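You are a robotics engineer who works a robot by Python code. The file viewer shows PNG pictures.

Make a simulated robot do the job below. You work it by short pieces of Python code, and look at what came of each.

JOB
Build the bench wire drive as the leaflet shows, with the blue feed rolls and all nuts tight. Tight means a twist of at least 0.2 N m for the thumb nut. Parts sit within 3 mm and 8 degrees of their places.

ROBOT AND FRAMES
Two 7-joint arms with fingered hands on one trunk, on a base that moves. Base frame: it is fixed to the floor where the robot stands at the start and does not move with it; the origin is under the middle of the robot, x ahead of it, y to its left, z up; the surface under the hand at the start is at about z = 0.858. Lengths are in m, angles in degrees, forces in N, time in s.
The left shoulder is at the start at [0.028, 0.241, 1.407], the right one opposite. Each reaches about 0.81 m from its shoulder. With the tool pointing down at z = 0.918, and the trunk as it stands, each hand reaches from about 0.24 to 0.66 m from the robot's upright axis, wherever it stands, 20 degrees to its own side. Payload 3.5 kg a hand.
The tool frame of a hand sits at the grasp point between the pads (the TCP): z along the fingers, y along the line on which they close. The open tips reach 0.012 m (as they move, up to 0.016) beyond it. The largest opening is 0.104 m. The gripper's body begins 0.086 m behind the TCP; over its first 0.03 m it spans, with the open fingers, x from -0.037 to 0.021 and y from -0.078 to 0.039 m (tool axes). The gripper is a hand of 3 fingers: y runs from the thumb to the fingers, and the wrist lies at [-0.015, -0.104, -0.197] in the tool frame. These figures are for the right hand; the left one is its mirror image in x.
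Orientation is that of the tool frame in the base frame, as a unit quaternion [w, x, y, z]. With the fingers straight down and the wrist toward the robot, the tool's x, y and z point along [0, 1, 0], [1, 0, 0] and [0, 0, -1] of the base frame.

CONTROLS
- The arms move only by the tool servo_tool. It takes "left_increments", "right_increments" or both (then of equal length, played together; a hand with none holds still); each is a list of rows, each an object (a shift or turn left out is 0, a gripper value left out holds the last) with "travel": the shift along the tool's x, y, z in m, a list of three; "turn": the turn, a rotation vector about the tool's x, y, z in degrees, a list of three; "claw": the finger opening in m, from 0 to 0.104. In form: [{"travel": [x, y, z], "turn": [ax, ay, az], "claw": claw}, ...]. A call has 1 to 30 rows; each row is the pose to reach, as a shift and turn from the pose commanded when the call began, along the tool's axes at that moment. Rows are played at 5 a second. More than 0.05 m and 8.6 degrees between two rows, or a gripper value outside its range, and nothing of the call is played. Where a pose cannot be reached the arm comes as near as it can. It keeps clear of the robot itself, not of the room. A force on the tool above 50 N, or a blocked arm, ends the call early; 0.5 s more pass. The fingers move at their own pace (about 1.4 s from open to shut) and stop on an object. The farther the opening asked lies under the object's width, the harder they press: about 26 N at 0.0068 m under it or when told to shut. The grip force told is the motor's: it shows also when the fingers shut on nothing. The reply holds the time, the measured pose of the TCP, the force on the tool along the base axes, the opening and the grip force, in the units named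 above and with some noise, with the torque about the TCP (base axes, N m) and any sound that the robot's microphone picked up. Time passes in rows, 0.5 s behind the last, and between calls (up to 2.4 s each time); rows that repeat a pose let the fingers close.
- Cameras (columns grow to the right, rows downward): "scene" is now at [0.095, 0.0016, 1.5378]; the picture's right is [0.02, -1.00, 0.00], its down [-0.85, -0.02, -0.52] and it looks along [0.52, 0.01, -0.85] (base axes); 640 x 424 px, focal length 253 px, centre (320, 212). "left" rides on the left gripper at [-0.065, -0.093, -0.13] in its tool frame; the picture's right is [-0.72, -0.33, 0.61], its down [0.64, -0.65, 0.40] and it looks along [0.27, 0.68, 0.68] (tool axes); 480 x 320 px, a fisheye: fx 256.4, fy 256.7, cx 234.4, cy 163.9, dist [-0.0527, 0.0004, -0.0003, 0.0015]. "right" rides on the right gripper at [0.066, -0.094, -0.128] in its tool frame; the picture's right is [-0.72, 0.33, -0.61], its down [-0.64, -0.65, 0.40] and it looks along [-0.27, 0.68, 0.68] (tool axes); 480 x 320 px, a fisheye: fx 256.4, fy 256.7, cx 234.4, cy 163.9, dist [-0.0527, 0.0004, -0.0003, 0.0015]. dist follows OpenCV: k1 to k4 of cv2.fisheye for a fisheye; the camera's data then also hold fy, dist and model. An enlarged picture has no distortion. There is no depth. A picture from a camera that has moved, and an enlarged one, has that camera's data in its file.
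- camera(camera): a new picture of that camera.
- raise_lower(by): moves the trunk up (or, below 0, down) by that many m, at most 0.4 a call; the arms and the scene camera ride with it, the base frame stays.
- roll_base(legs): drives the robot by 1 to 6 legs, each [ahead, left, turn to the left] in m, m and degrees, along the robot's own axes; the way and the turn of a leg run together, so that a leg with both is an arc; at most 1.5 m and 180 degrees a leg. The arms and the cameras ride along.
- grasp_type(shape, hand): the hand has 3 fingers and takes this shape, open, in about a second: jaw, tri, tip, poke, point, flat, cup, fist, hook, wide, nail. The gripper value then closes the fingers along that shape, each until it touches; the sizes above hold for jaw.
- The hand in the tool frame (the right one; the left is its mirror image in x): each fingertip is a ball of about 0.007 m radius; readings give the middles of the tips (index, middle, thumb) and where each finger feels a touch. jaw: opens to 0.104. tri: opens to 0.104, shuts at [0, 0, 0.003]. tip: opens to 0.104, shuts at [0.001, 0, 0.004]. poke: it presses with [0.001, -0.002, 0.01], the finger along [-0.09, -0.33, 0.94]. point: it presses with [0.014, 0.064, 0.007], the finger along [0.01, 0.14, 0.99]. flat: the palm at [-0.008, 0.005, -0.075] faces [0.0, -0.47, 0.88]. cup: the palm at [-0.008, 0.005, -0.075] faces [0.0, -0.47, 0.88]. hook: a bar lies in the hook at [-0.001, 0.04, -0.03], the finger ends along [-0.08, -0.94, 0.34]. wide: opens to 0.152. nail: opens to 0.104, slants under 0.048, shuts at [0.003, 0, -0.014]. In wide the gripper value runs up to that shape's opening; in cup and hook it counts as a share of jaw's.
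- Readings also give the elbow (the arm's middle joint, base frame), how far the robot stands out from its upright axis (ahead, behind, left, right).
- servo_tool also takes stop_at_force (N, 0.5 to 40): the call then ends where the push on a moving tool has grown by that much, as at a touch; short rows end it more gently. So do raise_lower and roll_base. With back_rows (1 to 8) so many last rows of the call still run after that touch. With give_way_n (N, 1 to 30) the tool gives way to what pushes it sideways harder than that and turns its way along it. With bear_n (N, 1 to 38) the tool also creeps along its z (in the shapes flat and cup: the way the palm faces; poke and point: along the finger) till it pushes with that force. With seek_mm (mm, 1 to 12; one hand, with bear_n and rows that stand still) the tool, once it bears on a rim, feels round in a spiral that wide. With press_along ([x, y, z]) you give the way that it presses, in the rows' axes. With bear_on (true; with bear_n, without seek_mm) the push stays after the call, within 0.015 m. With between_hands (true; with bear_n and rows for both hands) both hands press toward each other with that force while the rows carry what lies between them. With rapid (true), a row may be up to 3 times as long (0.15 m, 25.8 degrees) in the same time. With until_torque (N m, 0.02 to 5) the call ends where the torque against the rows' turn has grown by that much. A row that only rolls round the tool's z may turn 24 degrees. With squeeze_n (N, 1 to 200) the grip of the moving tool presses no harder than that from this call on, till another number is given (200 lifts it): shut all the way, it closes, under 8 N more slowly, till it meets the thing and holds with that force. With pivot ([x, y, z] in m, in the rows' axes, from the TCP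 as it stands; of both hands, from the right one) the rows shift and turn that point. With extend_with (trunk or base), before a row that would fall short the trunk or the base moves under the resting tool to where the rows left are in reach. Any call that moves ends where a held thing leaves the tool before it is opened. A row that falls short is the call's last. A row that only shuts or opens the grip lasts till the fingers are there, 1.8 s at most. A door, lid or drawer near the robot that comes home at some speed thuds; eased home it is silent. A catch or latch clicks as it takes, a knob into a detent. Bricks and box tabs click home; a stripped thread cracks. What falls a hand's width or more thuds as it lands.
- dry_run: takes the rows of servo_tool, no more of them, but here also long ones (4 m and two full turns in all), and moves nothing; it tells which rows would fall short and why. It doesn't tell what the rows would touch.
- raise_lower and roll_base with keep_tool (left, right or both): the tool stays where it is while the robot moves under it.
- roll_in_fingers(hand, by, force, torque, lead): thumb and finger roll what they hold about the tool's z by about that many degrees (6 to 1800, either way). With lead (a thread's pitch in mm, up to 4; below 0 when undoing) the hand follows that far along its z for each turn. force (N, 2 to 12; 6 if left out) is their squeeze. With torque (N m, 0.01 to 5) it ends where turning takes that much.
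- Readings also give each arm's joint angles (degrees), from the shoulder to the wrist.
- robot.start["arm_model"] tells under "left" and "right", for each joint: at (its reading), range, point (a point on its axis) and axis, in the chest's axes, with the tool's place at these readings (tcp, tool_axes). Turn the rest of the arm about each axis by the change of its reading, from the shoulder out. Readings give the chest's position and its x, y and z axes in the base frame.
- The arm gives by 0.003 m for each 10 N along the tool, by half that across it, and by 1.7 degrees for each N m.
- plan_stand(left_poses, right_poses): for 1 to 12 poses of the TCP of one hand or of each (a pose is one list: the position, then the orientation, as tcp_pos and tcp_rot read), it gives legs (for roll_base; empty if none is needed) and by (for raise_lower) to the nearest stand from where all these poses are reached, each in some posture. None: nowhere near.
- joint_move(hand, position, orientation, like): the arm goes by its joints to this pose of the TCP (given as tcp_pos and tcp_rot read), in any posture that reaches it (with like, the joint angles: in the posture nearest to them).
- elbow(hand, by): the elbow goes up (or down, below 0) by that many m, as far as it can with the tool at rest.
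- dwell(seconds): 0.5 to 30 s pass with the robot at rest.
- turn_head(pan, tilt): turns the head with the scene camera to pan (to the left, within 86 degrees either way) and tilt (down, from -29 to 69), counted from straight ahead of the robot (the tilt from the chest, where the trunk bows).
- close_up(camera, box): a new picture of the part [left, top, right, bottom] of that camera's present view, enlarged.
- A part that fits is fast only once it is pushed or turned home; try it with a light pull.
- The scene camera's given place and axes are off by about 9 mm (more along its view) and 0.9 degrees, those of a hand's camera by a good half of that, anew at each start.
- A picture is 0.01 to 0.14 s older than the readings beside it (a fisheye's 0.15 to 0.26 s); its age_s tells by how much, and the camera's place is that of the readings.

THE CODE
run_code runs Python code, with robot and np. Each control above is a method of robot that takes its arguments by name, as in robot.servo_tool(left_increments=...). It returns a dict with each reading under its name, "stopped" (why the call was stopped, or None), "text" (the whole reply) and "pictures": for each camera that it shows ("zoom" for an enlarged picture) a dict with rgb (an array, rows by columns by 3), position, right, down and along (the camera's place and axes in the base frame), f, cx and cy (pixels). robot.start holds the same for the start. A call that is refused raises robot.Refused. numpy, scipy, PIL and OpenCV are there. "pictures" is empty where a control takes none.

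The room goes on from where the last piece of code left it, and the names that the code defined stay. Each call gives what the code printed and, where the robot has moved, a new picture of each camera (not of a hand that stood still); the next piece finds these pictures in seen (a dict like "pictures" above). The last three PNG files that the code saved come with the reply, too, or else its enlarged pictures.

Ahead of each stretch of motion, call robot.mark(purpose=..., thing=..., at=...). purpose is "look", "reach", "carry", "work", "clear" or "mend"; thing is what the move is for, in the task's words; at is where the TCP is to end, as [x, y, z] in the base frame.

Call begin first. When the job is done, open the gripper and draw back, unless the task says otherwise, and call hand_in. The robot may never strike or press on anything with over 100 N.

Request:
begin()

```text
The code runs in /workdir/runs/start0.
clock: 0.0
left_tcp_pos: [0.3637, 0.189, 1.1456]
left_tcp_rot: [-0.001, 0.707, 0.707, 0.0]
left_force: [-0.6, 0.3, -0.4]
left_wrist_torque: [0.0, -0.01, 0.02]
left_opening: 0.1036
left_finger_force: 0.0
left_shape: jaw
left_fingertips: [[-0.0061, 0.0577, 0.0033], [0.0118, 0.0589, 0.0041], [-0.0005, -0.0583, 0.0022]]
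left_joint angles: [13.1, 12.3, -15.8, 142.1, 4.4, -114.5, 21.4]
left_elbow: [0.1143, 0.297, 1.1203]
right_tcp_pos: [0.4433, -0.2072, 1.1625]
right_tcp_rot: [0.0, 0.706, 0.708, 0.0]
right_force: [0.3, 0.1, -0.2]
right_wrist_torque: [-0.03, 0.02, -0.01]
right_opening: 0.1037
right_finger_force: 0.1
right_shape: jaw
right_fingertips: [[0.0058, 0.058, 0.003], [-0.0109, 0.0589, 0.0043], [0.0004, -0.0582, 0.0018]]
right_joint angles: [25.2, 13.2, -12.1, 126.1, 10.4, -110.0, 18.6]
right_elbow: [0.1723, -0.3045, 1.1531]
trunk travel left (down, up): [-0.502, 0.252]
robot x, y, heading: [0.0012, -0.0022, 0.2]
stands out: [0.519, 0.24, 0.358, 0.363]
chest position: [0.0081, -0.0003, 1.4075]
chest axes: [[0.9998, 0.0, -0.0222], [0.0, 1.0, 0.0], [0.0222, 0.0, 0.9998]]
head pan, tilt: [1.3, 58.7]
at 0 s; pictures: scene, right, left
```

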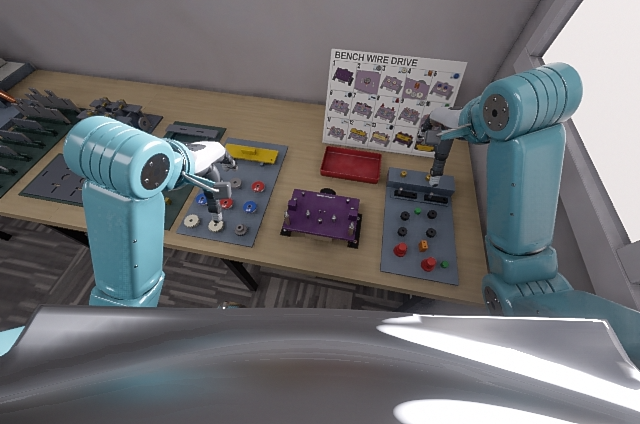

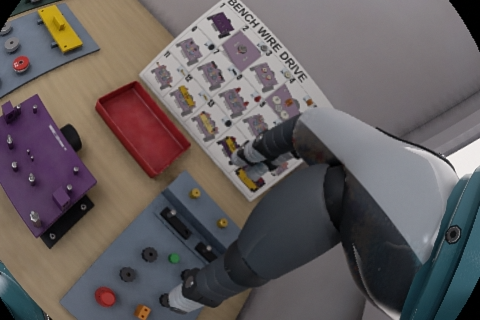

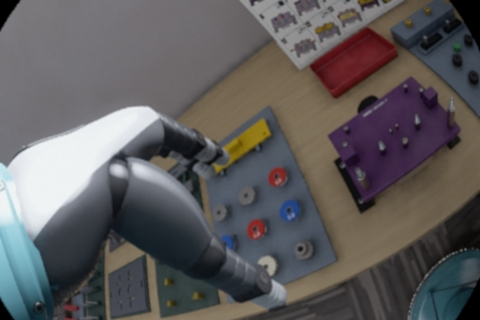

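```python
from PIL import Image
import json
print({k:(v if k not in('pictures',) else list(v.keys())) for k,v in robot.start.items()})
def save(p,name):
    Image.fromarray(p['rgb']).save(name)
r=robot.close_up(camera='scene',box=[320,45,470,160])
print(r['text']); p=r['pictures']['zoom']; print(p['rgb'].shape,{k:v for k,v in p.items() if k!='rgb'})
save(p,'leaf.png')
```

```text
{'stopped': None, 'text': 'clock: 0.0\nleft_tcp_pos: [0.3637, 0.189, 1.1456]\nleft_tcp_rot: [-0.001, 0.707, 0.707, 0.0]\nleft_force: [-0.6, 0.3, -0.4]\nleft_wrist_torque: [0.0, -0.01, 0.02]\nleft_opening: 0.1036\nleft_finger_force: 0.0\nleft_shape: jaw\nleft_fingertips: [[-0.0061, 0.0577, 0.0033], [0.0118, 0.0589, 0.0041], [-0.0005, -0.0583, 0.0022]]\nleft_joint angles: [13.1, 12.3, -15.8, 142.1, 4.4, -114.5, 21.4]\nleft_elbow: [0.1143, 0.297, 1.1203]\nright_tcp_pos: [0.4433, -0.2072, 1.1625]\nright_tcp_rot: [0.0, 0.706, 0.708, 0.0]\nright_force: [0.3, 0.1, -0.2]\nright_wrist_torque: [-0.03, 0.02, -0.01]\nright_opening: 0.1037\nright_finger_force: 0.1\nright_shape: jaw\nright_fingertips: [[0.0058, 0.058, 0.003], [-0.0109, 0.0589, 0.0043], [0.0004, -0.0582, 0.0018]]\nright_joint angles: [25.2, 13.2, -12.1, 126.1, 10.4, -110.0, 18.6]\nright_elbow: [0.1723, -0.3045, 1.1531]\ntrunk travel left (down, up): [-0.502, 0.252]\nrobot x, y, heading: [0.0012, -0.0022, 0.2]\nstands out: [0.519, 0.24, 0.358, 0.363]\nchest position: [0.0081, -0.0003, 1.4075]\nchest axes: [[0.9998, 0.0, -0.0222], [0.0, 1.0, 0.0], [0.0222, 0.0, 0.9998]]\nhead pan, tilt: [1.3, 58.7]', 'clock': 0.0, 'left_tcp_pos': [0.3637, 0.189, 1.1456], 'left_tcp_rot': [-0.001, 0.707, 0.707, 0.0], 'left_force': [-0.6, 0.3, -0.4], 'left_wrist_torque': [0.0, -0.01, 0.02], 'left_opening': 0.1036, 'left_finger_force': 0.0, 'left_shape': 'jaw', 'left_fingertips':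 [[-0.0061, 0.0577, 0.0033], [0.0118, 0.0589, 0.0041], [-0.0005, -0.0583, 0.0022]], 'left_joint angles': [13.1, 12.3, -15.8, 142.1, 4.4, -114.5, 21.4], 'left_elbow': [0.1143, 0.297, 1.1203], 'right_tcp_pos': [0.4433, -0.2072, 1.1625], 'right_tcp_rot': [0.0, 0.706, 0.708, 0.0], 'right_force': [0.3, 0.1, -0.2], 'right_wrist_torque': [-0.03, 0.02, -0.01], 'right_opening': 0.1037, 'right_finger_force': 0.1, 'right_shape': 'jaw', 'right_fingertips': [[0.0058, 0.058, 0.003], [-0.0109, 0.0589, 0.0043], [0.0004, -0.0582, 0.0018]], 'right_joint angles': [25.2, 13.2, -12.1, 126.1, 10.4, -110.0, 18.6], 'right_elbow': [0.1723, -0.3045, 1.1531], 'trunk travel left (down, up)': [-0.502, 0.252], 'robot x, y, heading': [0.0012, -0.0022, 0.2], 'stands out': [0.519, 0.24, 0.358, 0.363], 'chest position': [0.0081, -0.0003, 1.4075], 'chest axes': [[0.9998, 0.0, -0.0222], [0.0, 1.0, 0.0], [0.0222, 0.0, 0.9998]], 'head pan, tilt': [1.3, 58.7], 'pictures': ['scene', 'right', 'left'], 'arm_model': {'left': {'at': [13.15, 12.3, -15.79, 142.15, 4.42, -114.55, 21.36], 'range': [[-66.0, 170.0], [-23.0, 147.0], [-147.0, 147.0], [2.0, 144.0], [-164.0, 164.0], [-115.0, 115.0], [-172.0, 172.0]], 'point': [[0.02, 0.1735, 0.0], [0.02, 0.2405, 0.0], [0.0401, 0.2598, -0.0861], [0.1143, 0.2971, -0.2823], [0.1761, 0.2653, -0.2196], [0.2533, 0.2026, -0.0585], [0.2873, 0.2026, -0.1017]], 'axis': [[0.0, -1.0, 0.0], [0.9738, 0.0, 0.2274], [-0.2222, -0.213, 0.9514], [-0.2183, -0.9402, -0.2615], [-0.4076, 0.3313, -0.8509], [-0.2861, -0.9313, -0.2256], [-0.6195, 0.0001, 0.785]], 'slides': [False, False, False, False, False, False, False], 'tcp': [0.3621, 0.1875, -0.2533], 'tool_axes': [[0.0002, 1.0, -0.0001], [0.9998, -0.0002, 0.0223], [0.0223, -0.0001, -0.9998]]}, 'right': {'at': [25.2, 13.21, -12.07, 126.09, 10.45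, -110.03, 18.57], 'range': [[-66.0, 170.0], [-23.0, 147.0], [-147.0, 147.0], [2.0, 144.0], [-164.0, 164.0], [-115.0, 115.0], [-172.0, 172.0]], 'point': [[0.02, -0.1735, 0.0], [0.02, -0.2405, 0.0], [0.0575, -0.2612, -0.0797], [0.171, -0.3036, -0.255], [0.2394, -0.2788, -0.196], [0.3316, -0.2222, -0.0407], [0.3657, -0.2222, -0.0839]], 'axis': [[0.0, -1.0, 0.0], [-0.9049, 0.0, -0.4257], [0.4144, -0.2286, -0.8809], [0.0941, -0.952, 0.2913], [0.4873, 0.2992, 0.8204], [0.25, -0.948, 0.1972], [0.6191, -0.0002, -0.7853]], 'slides': [False, False, False, False, False, False, False], 'tcp': [0.4403, -0.2071, -0.2356], 'tool_axes': [[0.0002, 1.0, -0.0001], [0.9998, -0.0002, 0.0219], [0.0219, -0.0001, -0.9998]]}}}
3.69 times; it has an f, cx and cy of its own
(424, 640, 3) {'position': array([0.095 , 0.0016, 1.5378]), 'right': array([ 0.0227, -0.9997,  0.    ]), 'down': array([-0.8546, -0.0194, -0.5189]), 'along': array([ 0.5188,  0.0118, -0.8548]), 'f': 932.5, 'cx': 43.5, 'cy': 615.7, 'age_s': 0.038}
at 0 s; pictures: leaf.png
```

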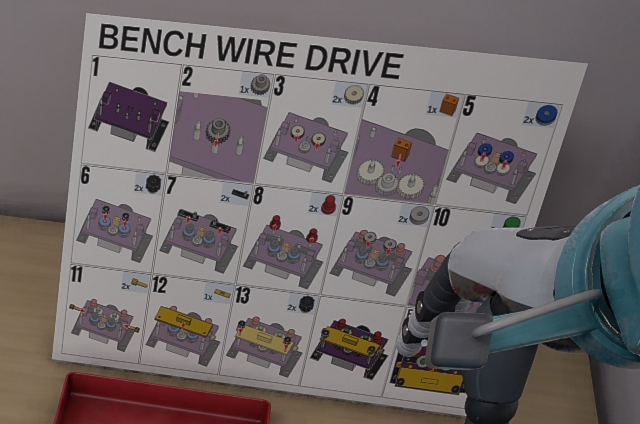

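```python
def zoom(cam,box,name=None,up=1):
    r=robot.close_up(camera=cam,box=box); p=r['pictures']['zoom']
    if name:
        im=Image.fromarray(p['rgb'])
        if up!=1: im=im.resize((int(im.width*up),int(im.height*up)),Image.LANCZOS)
        im.save(name)
    return p
zoom('scene',[328,62,398,108],'a.png',2)
zoom('scene',[385,66,465,119],'b.png',2)
zoom('scene',[322,95,402,148],'c.png',2)
```

```text
at 0 s; pictures: a.png, b.png, c.png
```

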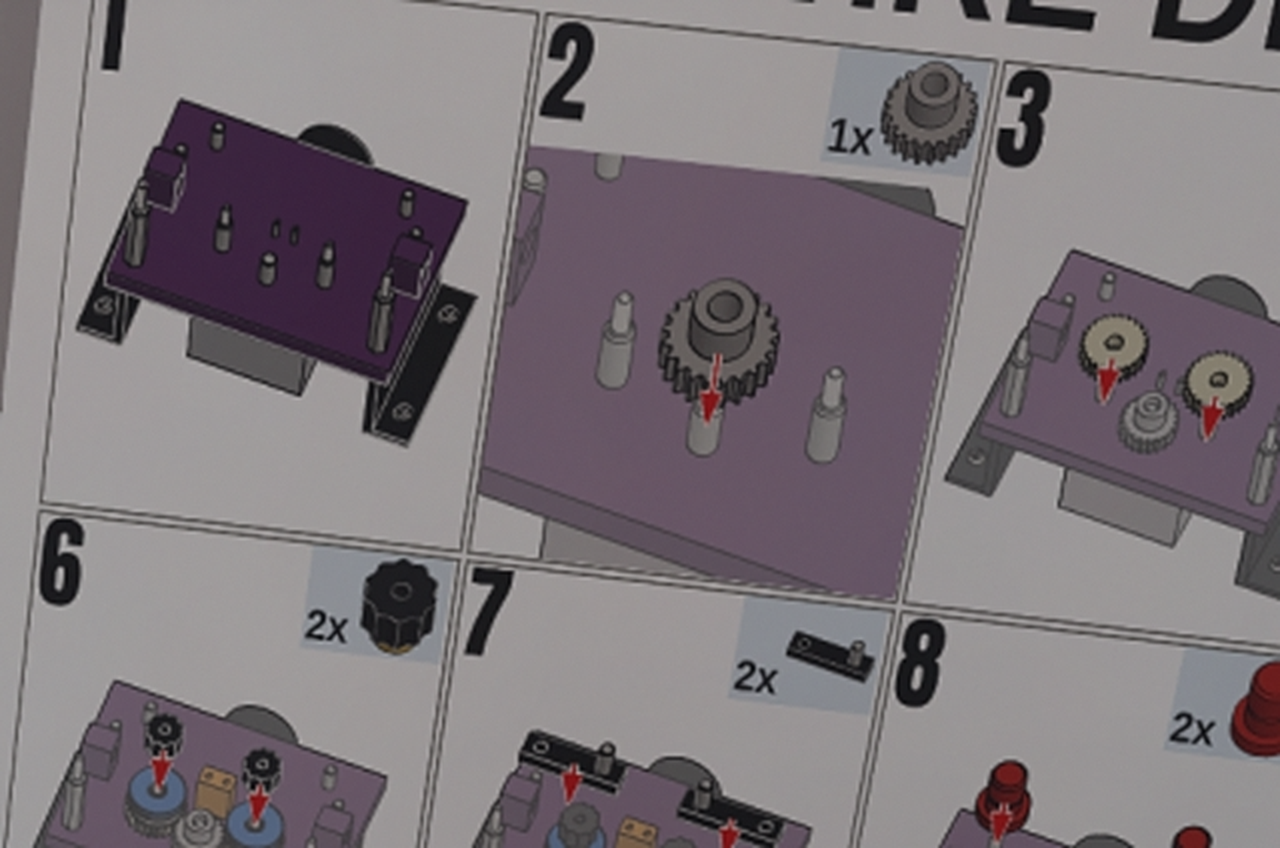

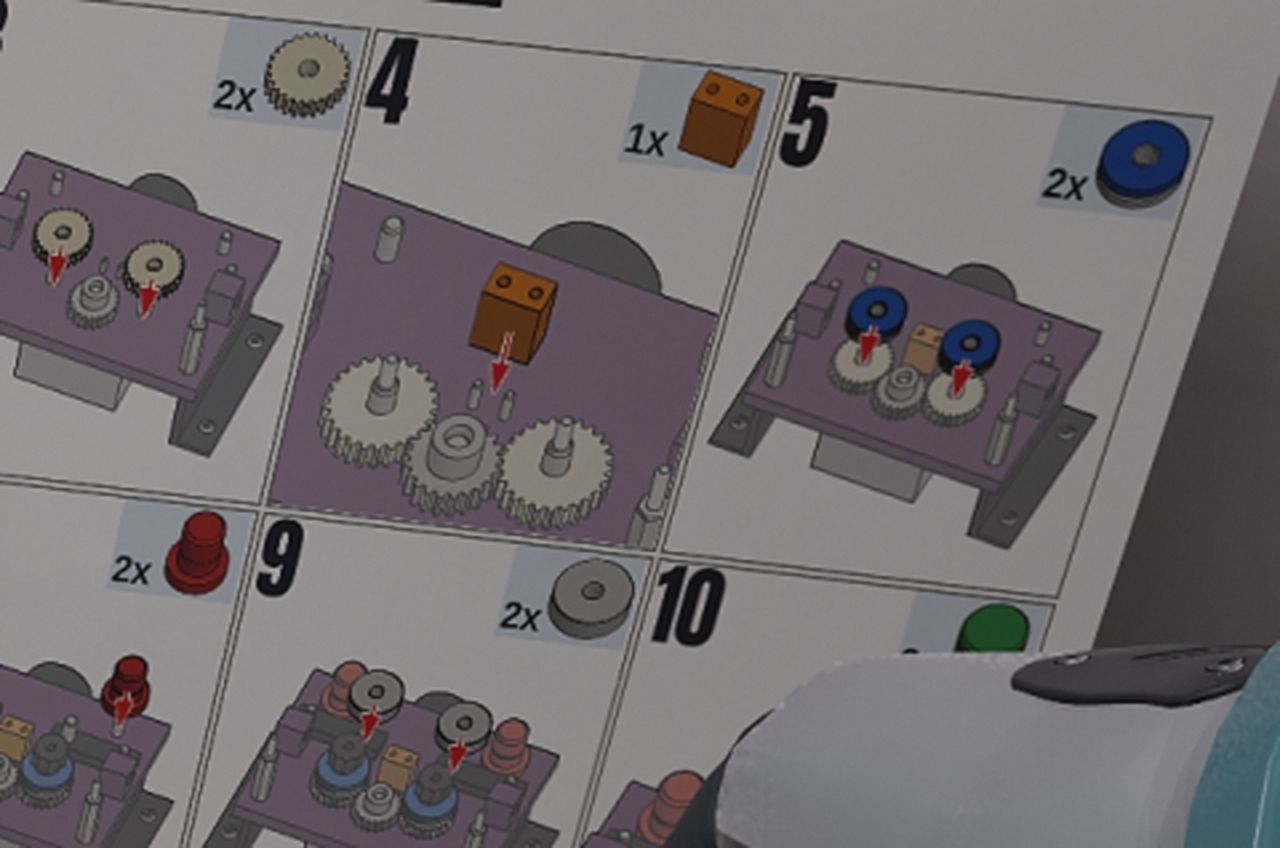

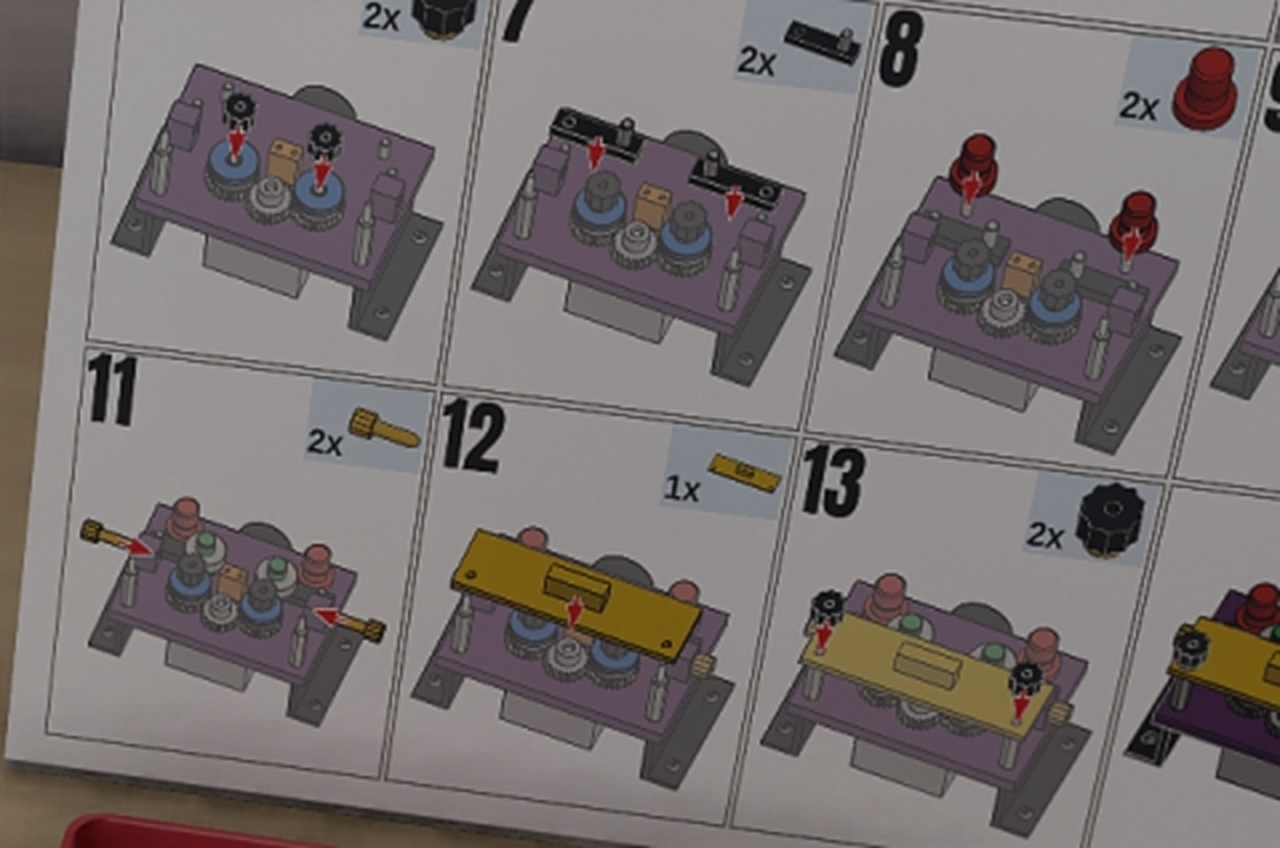

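```python
zoom('scene',[268,180,374,250],'a.png',2)
zoom('scene',[360,160,500,290],'b.png',2)
zoom('scene',[160,135,310,250],'c.png',2)
```

```text
at 0 s; pictures: a.png, b.png, c.png
```

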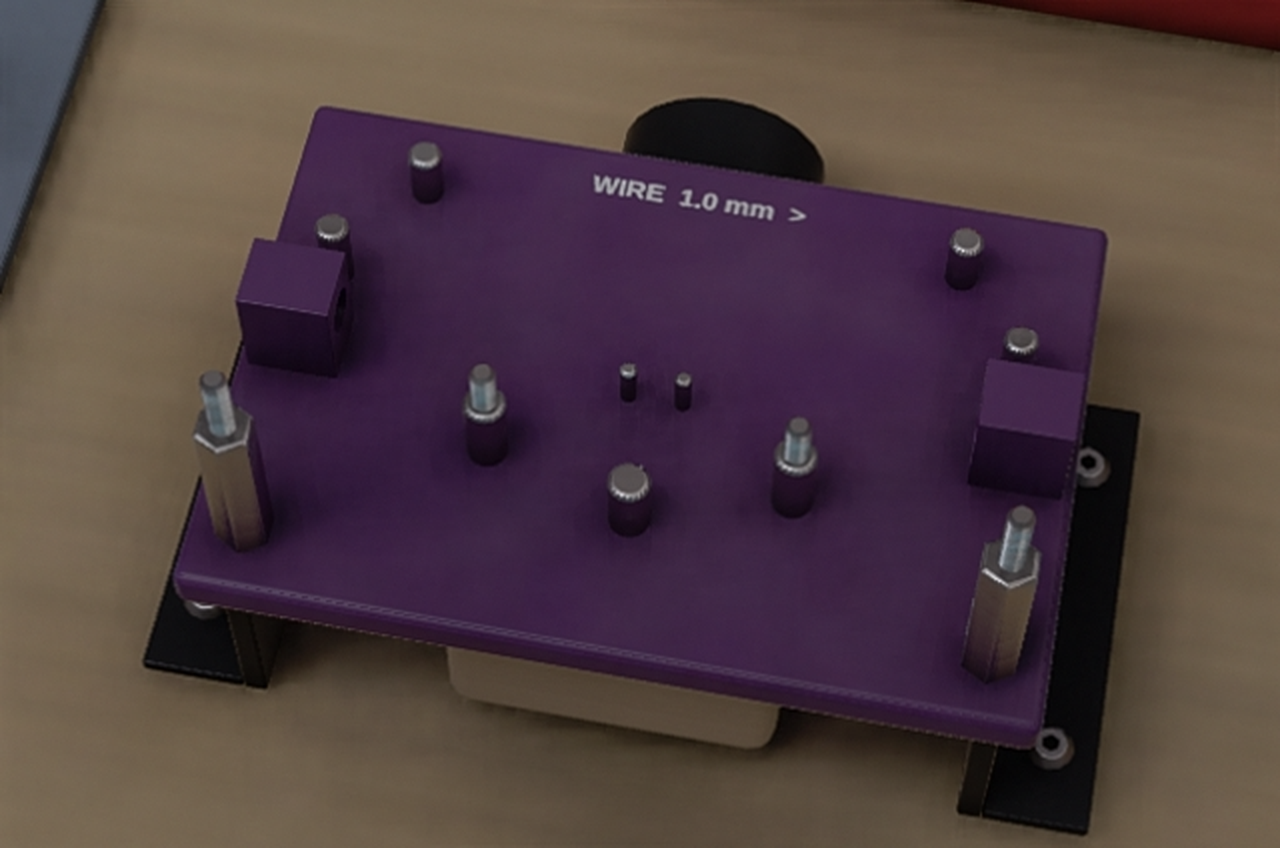

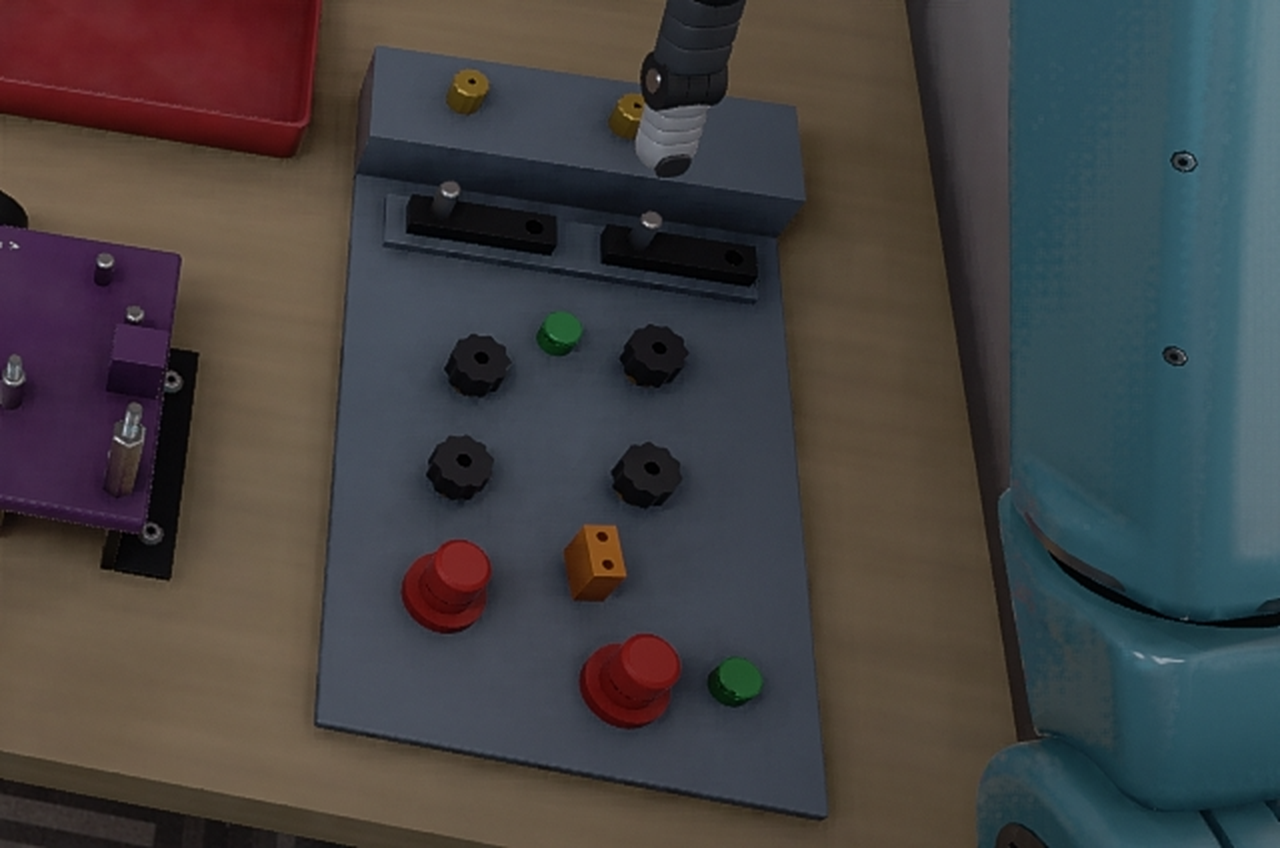

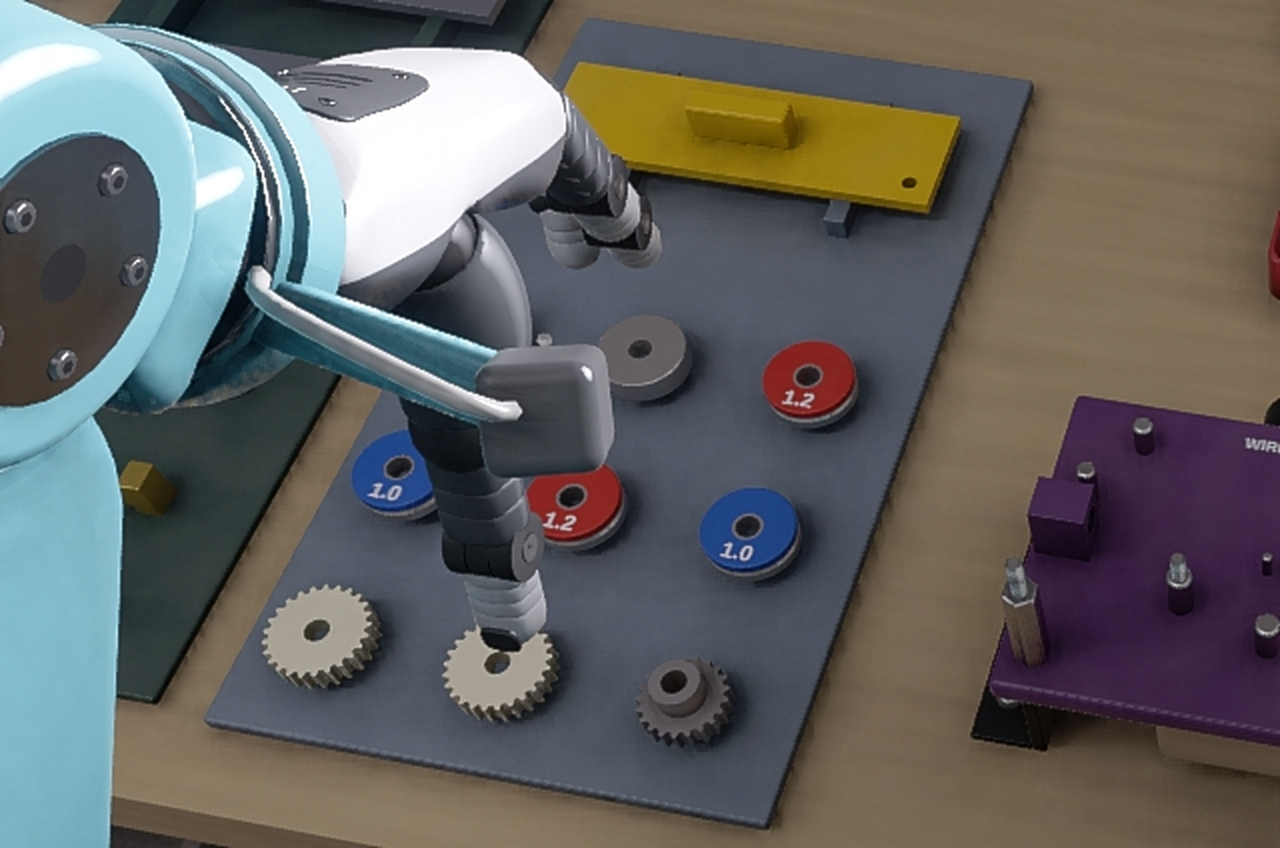

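```python
zoom('right',[170,80,330,200],'a.png',2)
zoom('right',[0,85,120,255],'b.png',2)
zoom('left',[320,65,480,215],'c.png',2)
```

```text
at 0 s; pictures: a.png, b.png, c.png
```

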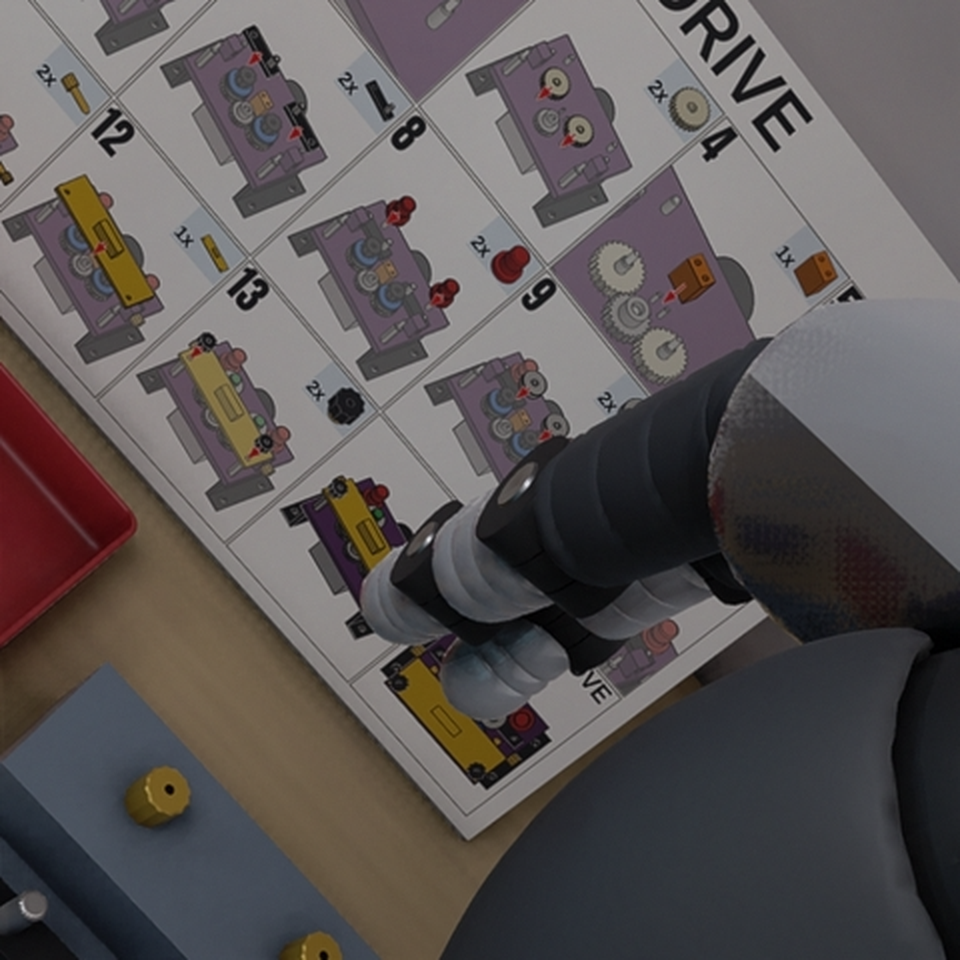

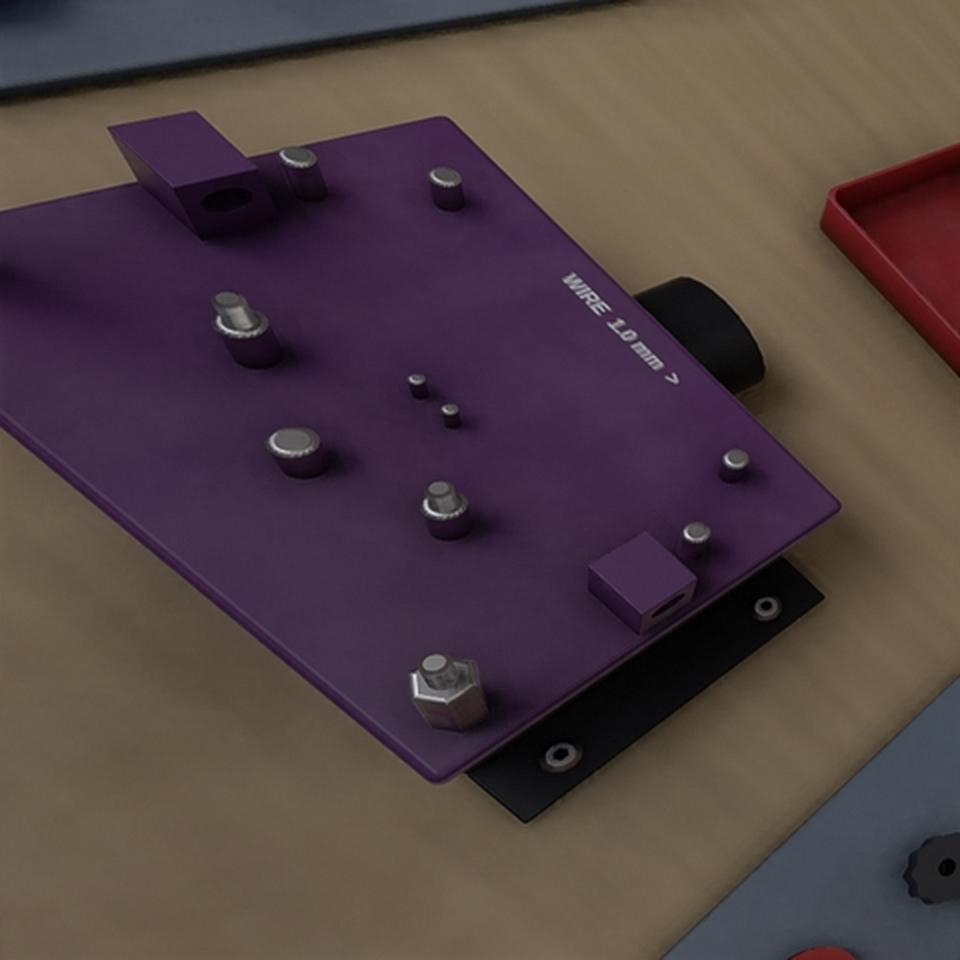

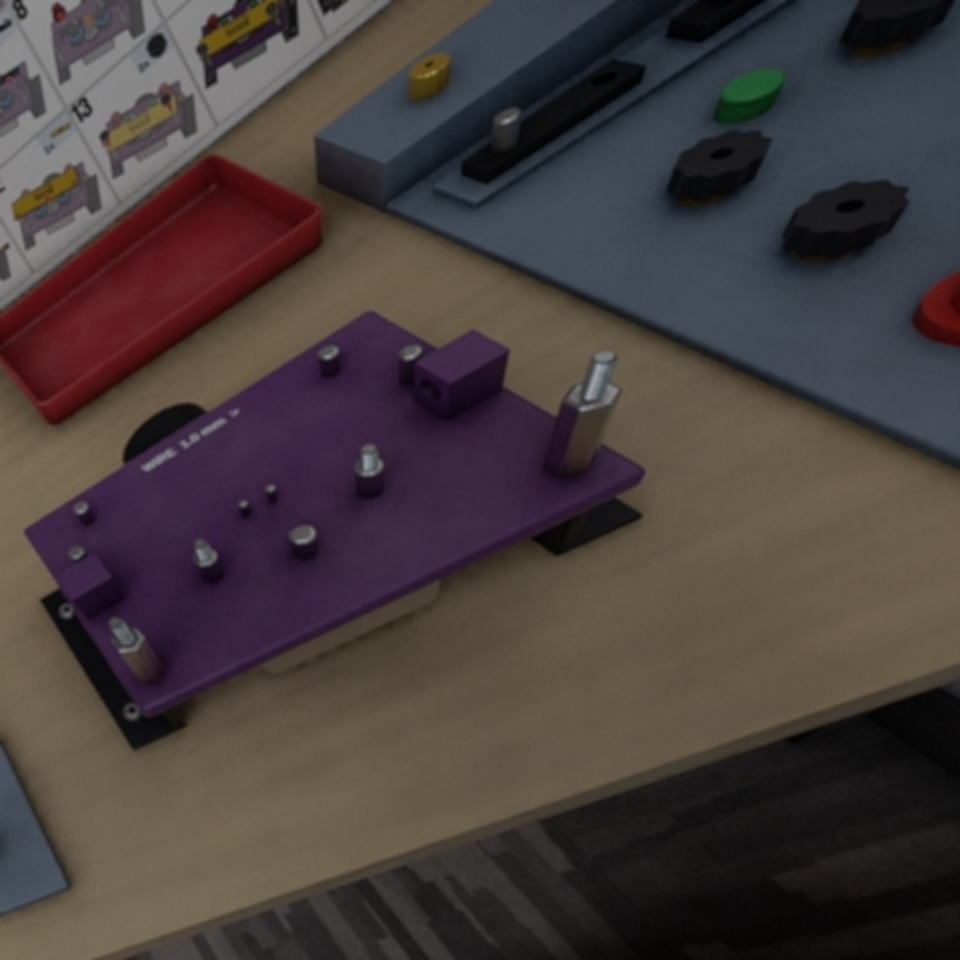

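```python
zoom('scene',[385,122,440,158],'a.png',2)
zoom('scene',[345,94,400,130],'b.png',2)
zoom('scene',[322,118,377,154],'c.png',2)
```

```text
at 0 s; pictures: a.png, b.png, c.png
```

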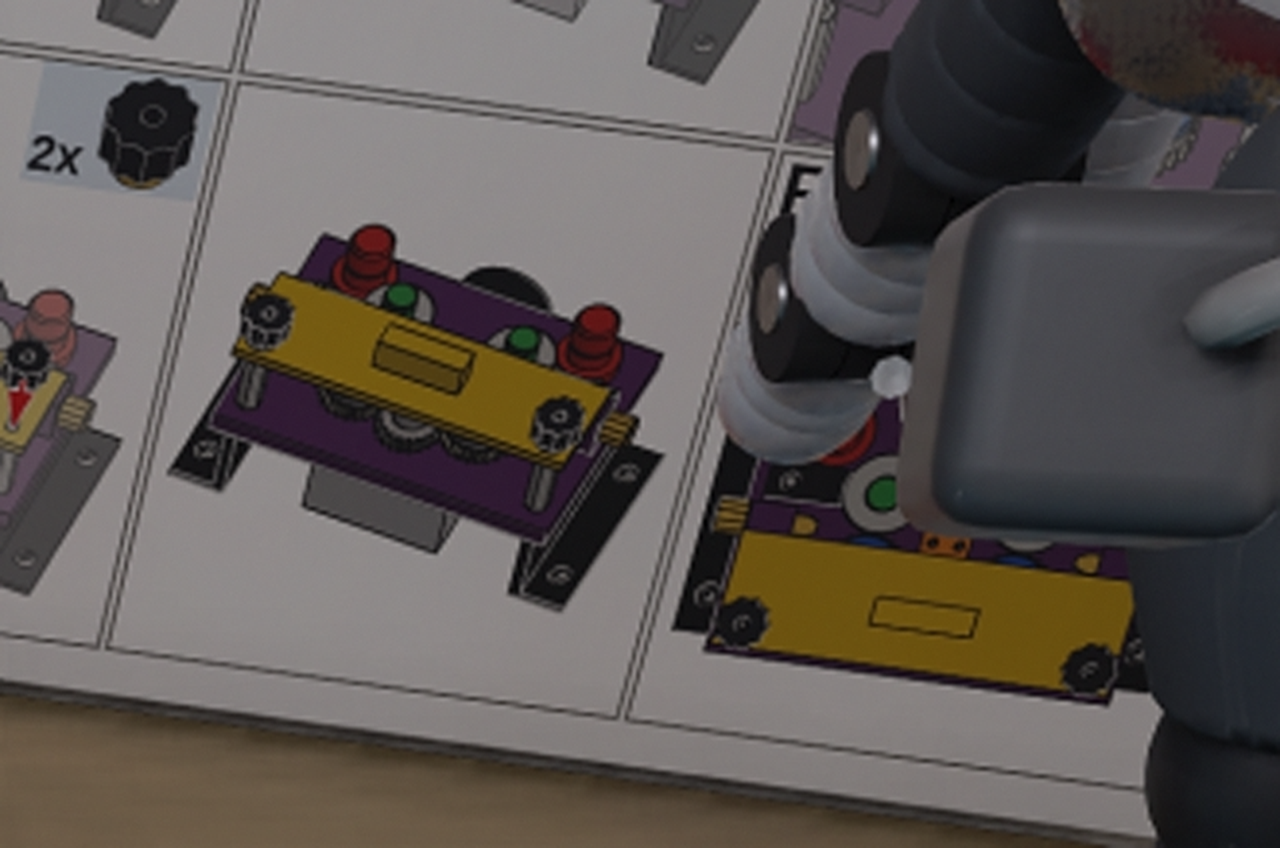

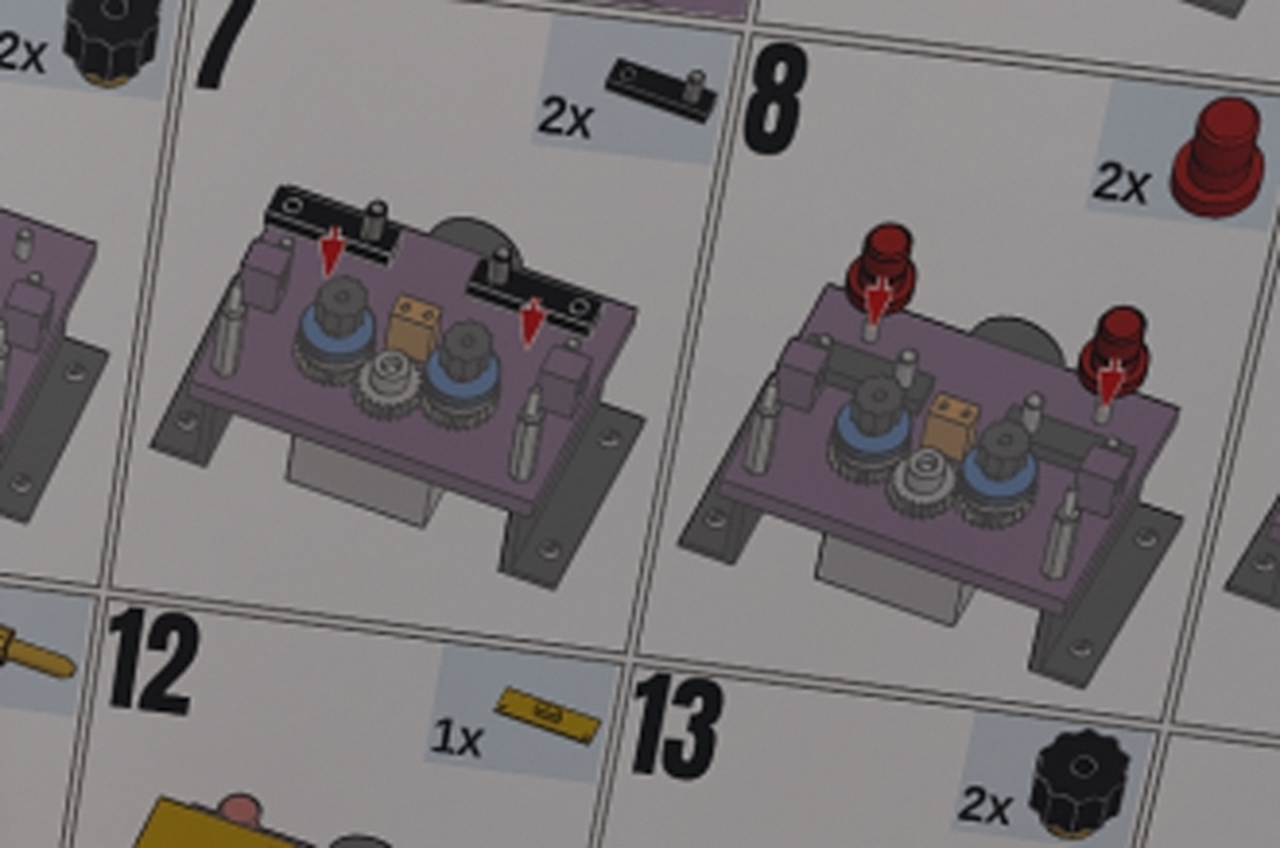

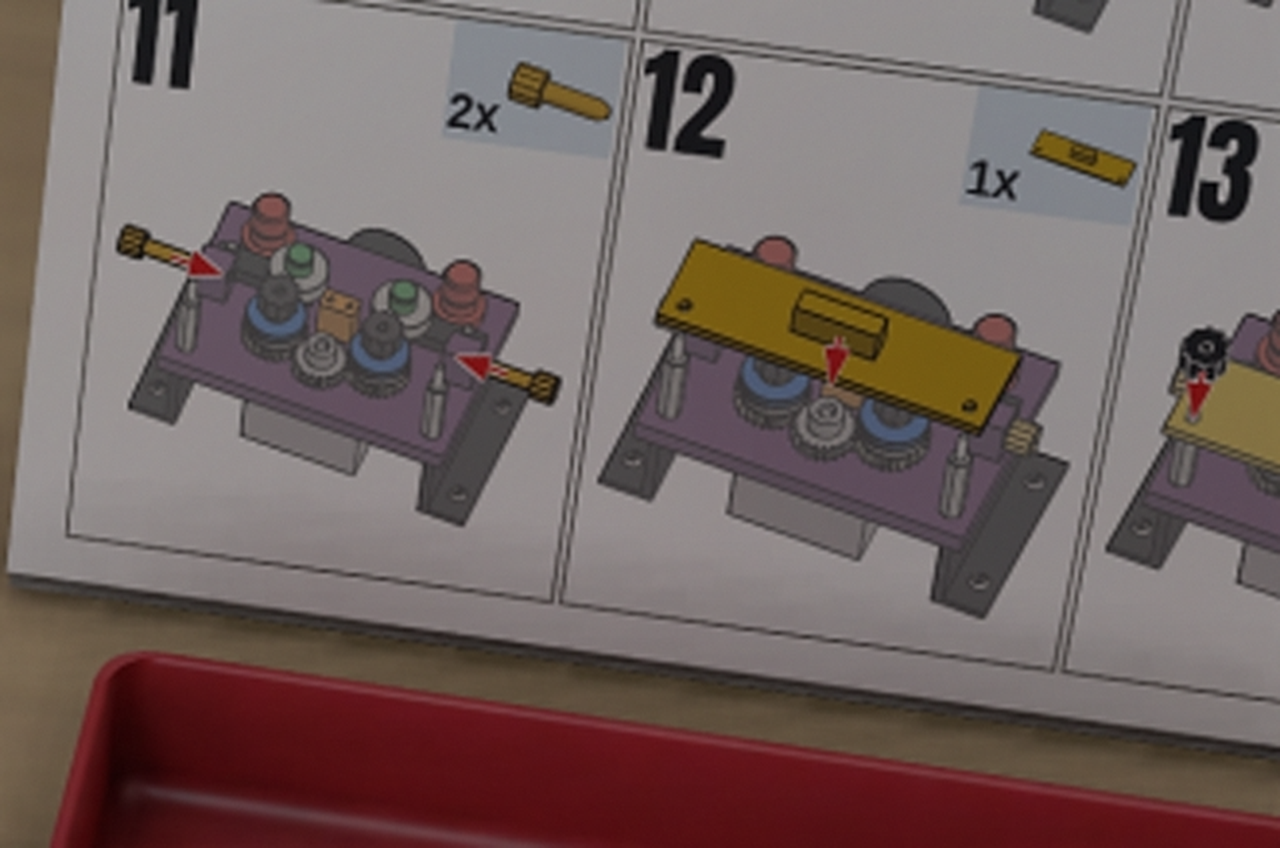

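```python
import cv2, pickle, os
from scipy.spatial.transform import Rotation as Rot
from scipy.optimize import least_squares
from PIL import ImageDraw
np.set_printoptions(precision=4,suppress=True,linewidth=160)
S=dict(robot.start)   # last readings
PICS=[]
def q2R(q): return Rot.from_quat([q[1],q[2],q[3],q[0]]).as_matrix()
def R2q(R):
    q=Rot.from_matrix(R).as_quat(); return [float(q[3]),float(q[0]),float(q[1]),float(q[2])]
def shot(cam,box=None):
    if box is None:
        r=robot.camera(camera=cam); p=r['pictures'][cam]
    else:
        r=robot.close_up(camera=cam,box=[float(b) for b in box]); p=r['pictures']['zoom']
    p=dict(p); p['cam']=cam; p['box']=box; p['id']=len(PICS)
    p['S']={k:v for k,v in S.items() if k not in('pictures','text','arm_model')}
    p['keys']=list(r.keys())
    PICS.append(p); return p
for cam in ['scene','right','left']:
    p=robot.start['pictures'][cam]; print(cam,{k:v for k,v in p.items() if k!='rgb'})
p=shot('right',[0,110,80,190]); print({k:v for k,v in p.items() if k not in('rgb','S')},p['rgb'].shape)
p=shot('right'); print({k:v for k,v in p.items() if k not in('rgb','S')},p['rgb'].shape)
p=shot('right'); print({k:v for k,v in p.items() if k not in('rgb','S')},p['rgb'].shape)
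p=shot('scene'); print({k:v for k,v in p.items() if k not in('rgb','S')},p['rgb'].shape)
print([m for m in dir(robot) if not m.startswith('_')])
```

```text
scene {'position': array([0.095 , 0.0016, 1.5378]), 'right': array([ 0.0227, -0.9997,  0.    ]), 'down': array([-0.8546, -0.0194, -0.5189]), 'along': array([ 0.5188,  0.0118, -0.8548]), 'f': 252.9, 'cx': 320.0, 'cy': 212.0, 'age_s': 0.038}
right {'position': array([ 0.35  , -0.1417,  1.2911]), 'right': array([ 0.3263, -0.7194,  0.6133]), 'down': array([-0.6538, -0.6404, -0.4033]), 'along': array([ 0.6827, -0.2693, -0.6793]), 'f': 256.4, 'cx': 234.4, 'cy': 163.9, 'fy': 256.7, 'dist': array([-0.0527,  0.0004, -0.0003,  0.0015]), 'model': 'fisheye', 'age_s': 0.184}
left {'position': array([0.2711, 0.1215, 1.2776]), 'right': array([-0.3265, -0.7195, -0.6129]), 'down': array([-0.6536,  0.6403, -0.4034]), 'along': array([ 0.6828,  0.2689, -0.6794]), 'f': 256.4, 'cx': 234.4, 'cy': 163.9, 'fy': 256.7, 'dist': array([-0.0527,  0.0004, -0.0003,  0.0015]), 'model': 'fisheye', 'age_s': 0.222}
{'position': array([ 0.35  , -0.1417,  1.2911]), 'right': array([ 0.3263, -0.7194,  0.6133]), 'down': array([-0.6538, -0.6404, -0.4033]), 'along': array([ 0.6827, -0.2693, -0.6793]), 'f': 623.9, 'cx': 920.7, 'cy': 295.7, 'age_s': 0.184, 'cam': 'right', 'box': [0, 110, 80, 190], 'id': 0, 'keys': ['stopped', 'text', '2.43 times; it has an f, cx and cy of its own', 'pictures']} (480, 480, 3)
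{'position': array([ 0.35  , -0.1417,  1.2911]), 'right': array([ 0.3263, -0.7194,  0.6133]), 'down': array([-0.6538, -0.6404, -0.4033]), 'along': array([ 0.6827, -0.2693, -0.6793]), 'f': 256.4, 'cx': 234.4, 'cy': 163.9, 'fy': 256.7, 'dist': array([-0.0527,  0.0004, -0.0003,  0.0015]), 'model': 'fisheye', 'age_s': 0.184, 'cam': 'right', 'box': None, 'id': 1, 'keys': ['stopped', 'text', 'taken', 'pictures']} (320, 480, 3)
{'position': array([ 0.35  , -0.1417,  1.2911]), 'right': array([ 0.3263, -0.7194,  0.6133]), 'down': array([-0.6538, -0.6404, -0.4033]), 'along': array([ 0.6827, -0.2693, -0.6793]), 'f': 256.4, 'cx': 234.4, 'cy': 163.9, 'fy': 256.7, 'dist': array([-0.0527,  0.0004, -0.0003,  0.0015]), 'model': 'fisheye', 'age_s': 0.184, 'cam': 'right', 'box': None, 'id': 2, 'keys': ['stopped', 'text', 'taken', 'pictures']} (320, 480, 3)
{'position': array([0.095 , 0.0016, 1.5378]), 'right': array([ 0.0227, -0.9997,  0.    ]), 'down': array([-0.8546, -0.0194, -0.5189]), 'along': array([ 0.5188,  0.0118, -0.8548]), 'f': 252.9, 'cx': 320.0, 'cy': 212.0, 'age_s': 0.038, 'cam': 'scene', 'box': None, 'id': 3, 'keys': ['stopped', 'text', 'taken', 'pictures']} (424, 640, 3)
['Refused', 'start']
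at 0 s; pictures: 015_zoom.png
```

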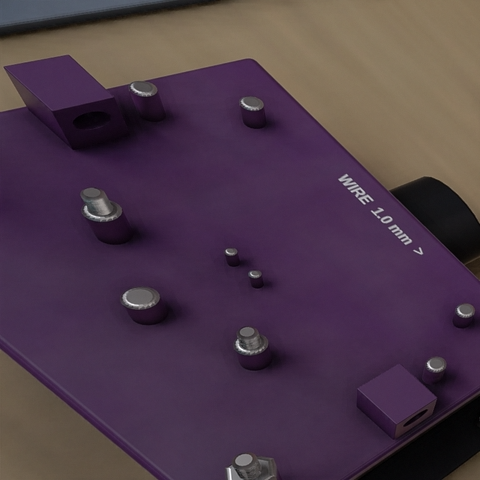

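```python
def camR(p): 
    R=np.array([p['right'],p['down'],p['along']],float).T
    u,s,vt=np.linalg.svd(R); return u@vt
CAL={c:np.zeros(6) for c in ['scene','left','right']}   # rotvec(rad), translation in camera frame
def campose(p,cal=None):
    c=(cal or CAL)[p['cam']]; R=camR(p)
    return R@Rot.from_rotvec(c[:3]).as_matrix(), np.array(p['position'],float)+R@c[3:]
def proj(p,P,cal=None):
    R,t=campose(p,cal); X=(np.asarray(P,float)-t)@R
    if p.get('model')=='fisheye':
        r=np.hypot(X[...,0],X[...,1]); th=np.arctan2(r,X[...,2]); k=p['dist']
        td=th*(1+k[0]*th**2+k[1]*th**4+k[2]*th**6+k[3]*th**8); s=td/np.maximum(r,1e-12)
        return np.stack([p['f']*X[...,0]*s+p['cx'],p['fy']*X[...,1]*s+p['cy']],-1)
    return np.stack([p['f']*X[...,0]/X[...,2]+p['cx'],p['f']*X[...,1]/X[...,2]+p['cy']],-1)
def ray(p,uv,cal=None):
    R,t=campose(p,cal); u,v=uv
    if p.get('model')=='fisheye':
        x=(u-p['cx'])/p['f']; y=(v-p['cy'])/p['fy']; td=np.hypot(x,y); th=td; k=p['dist']
        for _ in range(20): th=td/(1+k[0]*th**2+k[1]*th**4+k[2]*th**6+k[3]*th**8)
        d=np.array([np.sin(th)*x/td,np.sin(th)*y/td,np.cos(th)])
    else:
        d=np.array([(u-p['cx'])/p['f'],(v-p['cy'])/p['f'],1.]); d/=np.linalg.norm(d)
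    return t,R@d
def onz(p,uv,z,cal=None):
    t,d=ray(p,uv,cal); return t+d*(z-t[2])/d[2]
def tri(obs,cal=None):
    A=np.zeros((3,3)); b=np.zeros(3); rs=[]
    for p,uv in obs:
        t,d=ray(p,uv,cal); M=np.eye(3)-np.outer(d,d); A+=M; b+=M@t; rs.append((t,M))
    X=np.linalg.solve(A,b); return X,[np.linalg.norm(M@(X-t))*1000 for t,M in rs]
ps=shot('scene',[268,180,374,250]); pr=shot('right',[0,85,120,255]); pl=shot('left',[320,65,480,215])
L0={'RL':[(425,154),(445,177),(84,509)],'RR':[(966,240),(735,459),(329,354)],'PL':[(332,226),(297,157),(77,553)],'PR':[(1021,339),(696,532),(410,355)],
'AL':[(482,372),(228,299),(201,546)],'AR':[(799,426),(439,489),(369,450)],'M':[(629,479),(293,442),(303,533)],'GL':[(628,370),(417,380),(244,505)],'GR':[(684,379),(450,410),(271,489)],
'SL':[(213,380),None,(117,623)],'SR':[(1021,515),(433,662),(604,358)]}
for k,v in L0.items():
    obs=[(p,np.array(uv)/2) for p,uv in zip([ps,pr,pl],v) if uv]
    X,e=tri(obs); print(k,X,np.round(e,1), tri(obs[1:])[0] if len(obs)==3 else '')
Image.fromarray(np.zeros((8,8,3),np.uint8)).save('a.png')
```

```text
RL [0.5042 0.0582 0.9485] [9.8 3.3 6.8] [0.5023 0.0588 0.942 ]
RR [ 0.4827 -0.0673  0.9501] [9.  4.2 5.5] [ 0.4811 -0.0679  0.9429]
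PL [0.4809 0.078  0.953 ] [9.4 3.9 5.9] [0.479  0.0789 0.9463]
PR [ 0.4539 -0.0781  0.9543] [8.5 3.9 5.5] [ 0.4524 -0.0789  0.9468]
AL [0.4342 0.0408 0.9672] [8.8 3.8 5.8] [0.4323 0.0415 0.9601]
AR [ 0.4223 -0.0281  0.9685] [8. 4. 5.] [ 0.4205 -0.0284  0.9616]
M [0.4166 0.0079 0.9538] [8.2 4.2 5.1] [0.4147 0.0078 0.9463]
GL [0.4487 0.0092 0.9459] [8.8 3.9 5.7] [0.4469 0.0093 0.9385]
GR [ 0.4466 -0.0033  0.9463] [8.6 3.9 5.5] [ 0.4449 -0.0033  0.939 ]
SL [0.4056 0.094  1.0146] [6.3 6.3] 
SR [ 0.3844 -0.0705  1.0013] [7.2 3.9 4.6] [ 0.3823 -0.0714  0.9948]
at 0 s; pictures: a.png
```

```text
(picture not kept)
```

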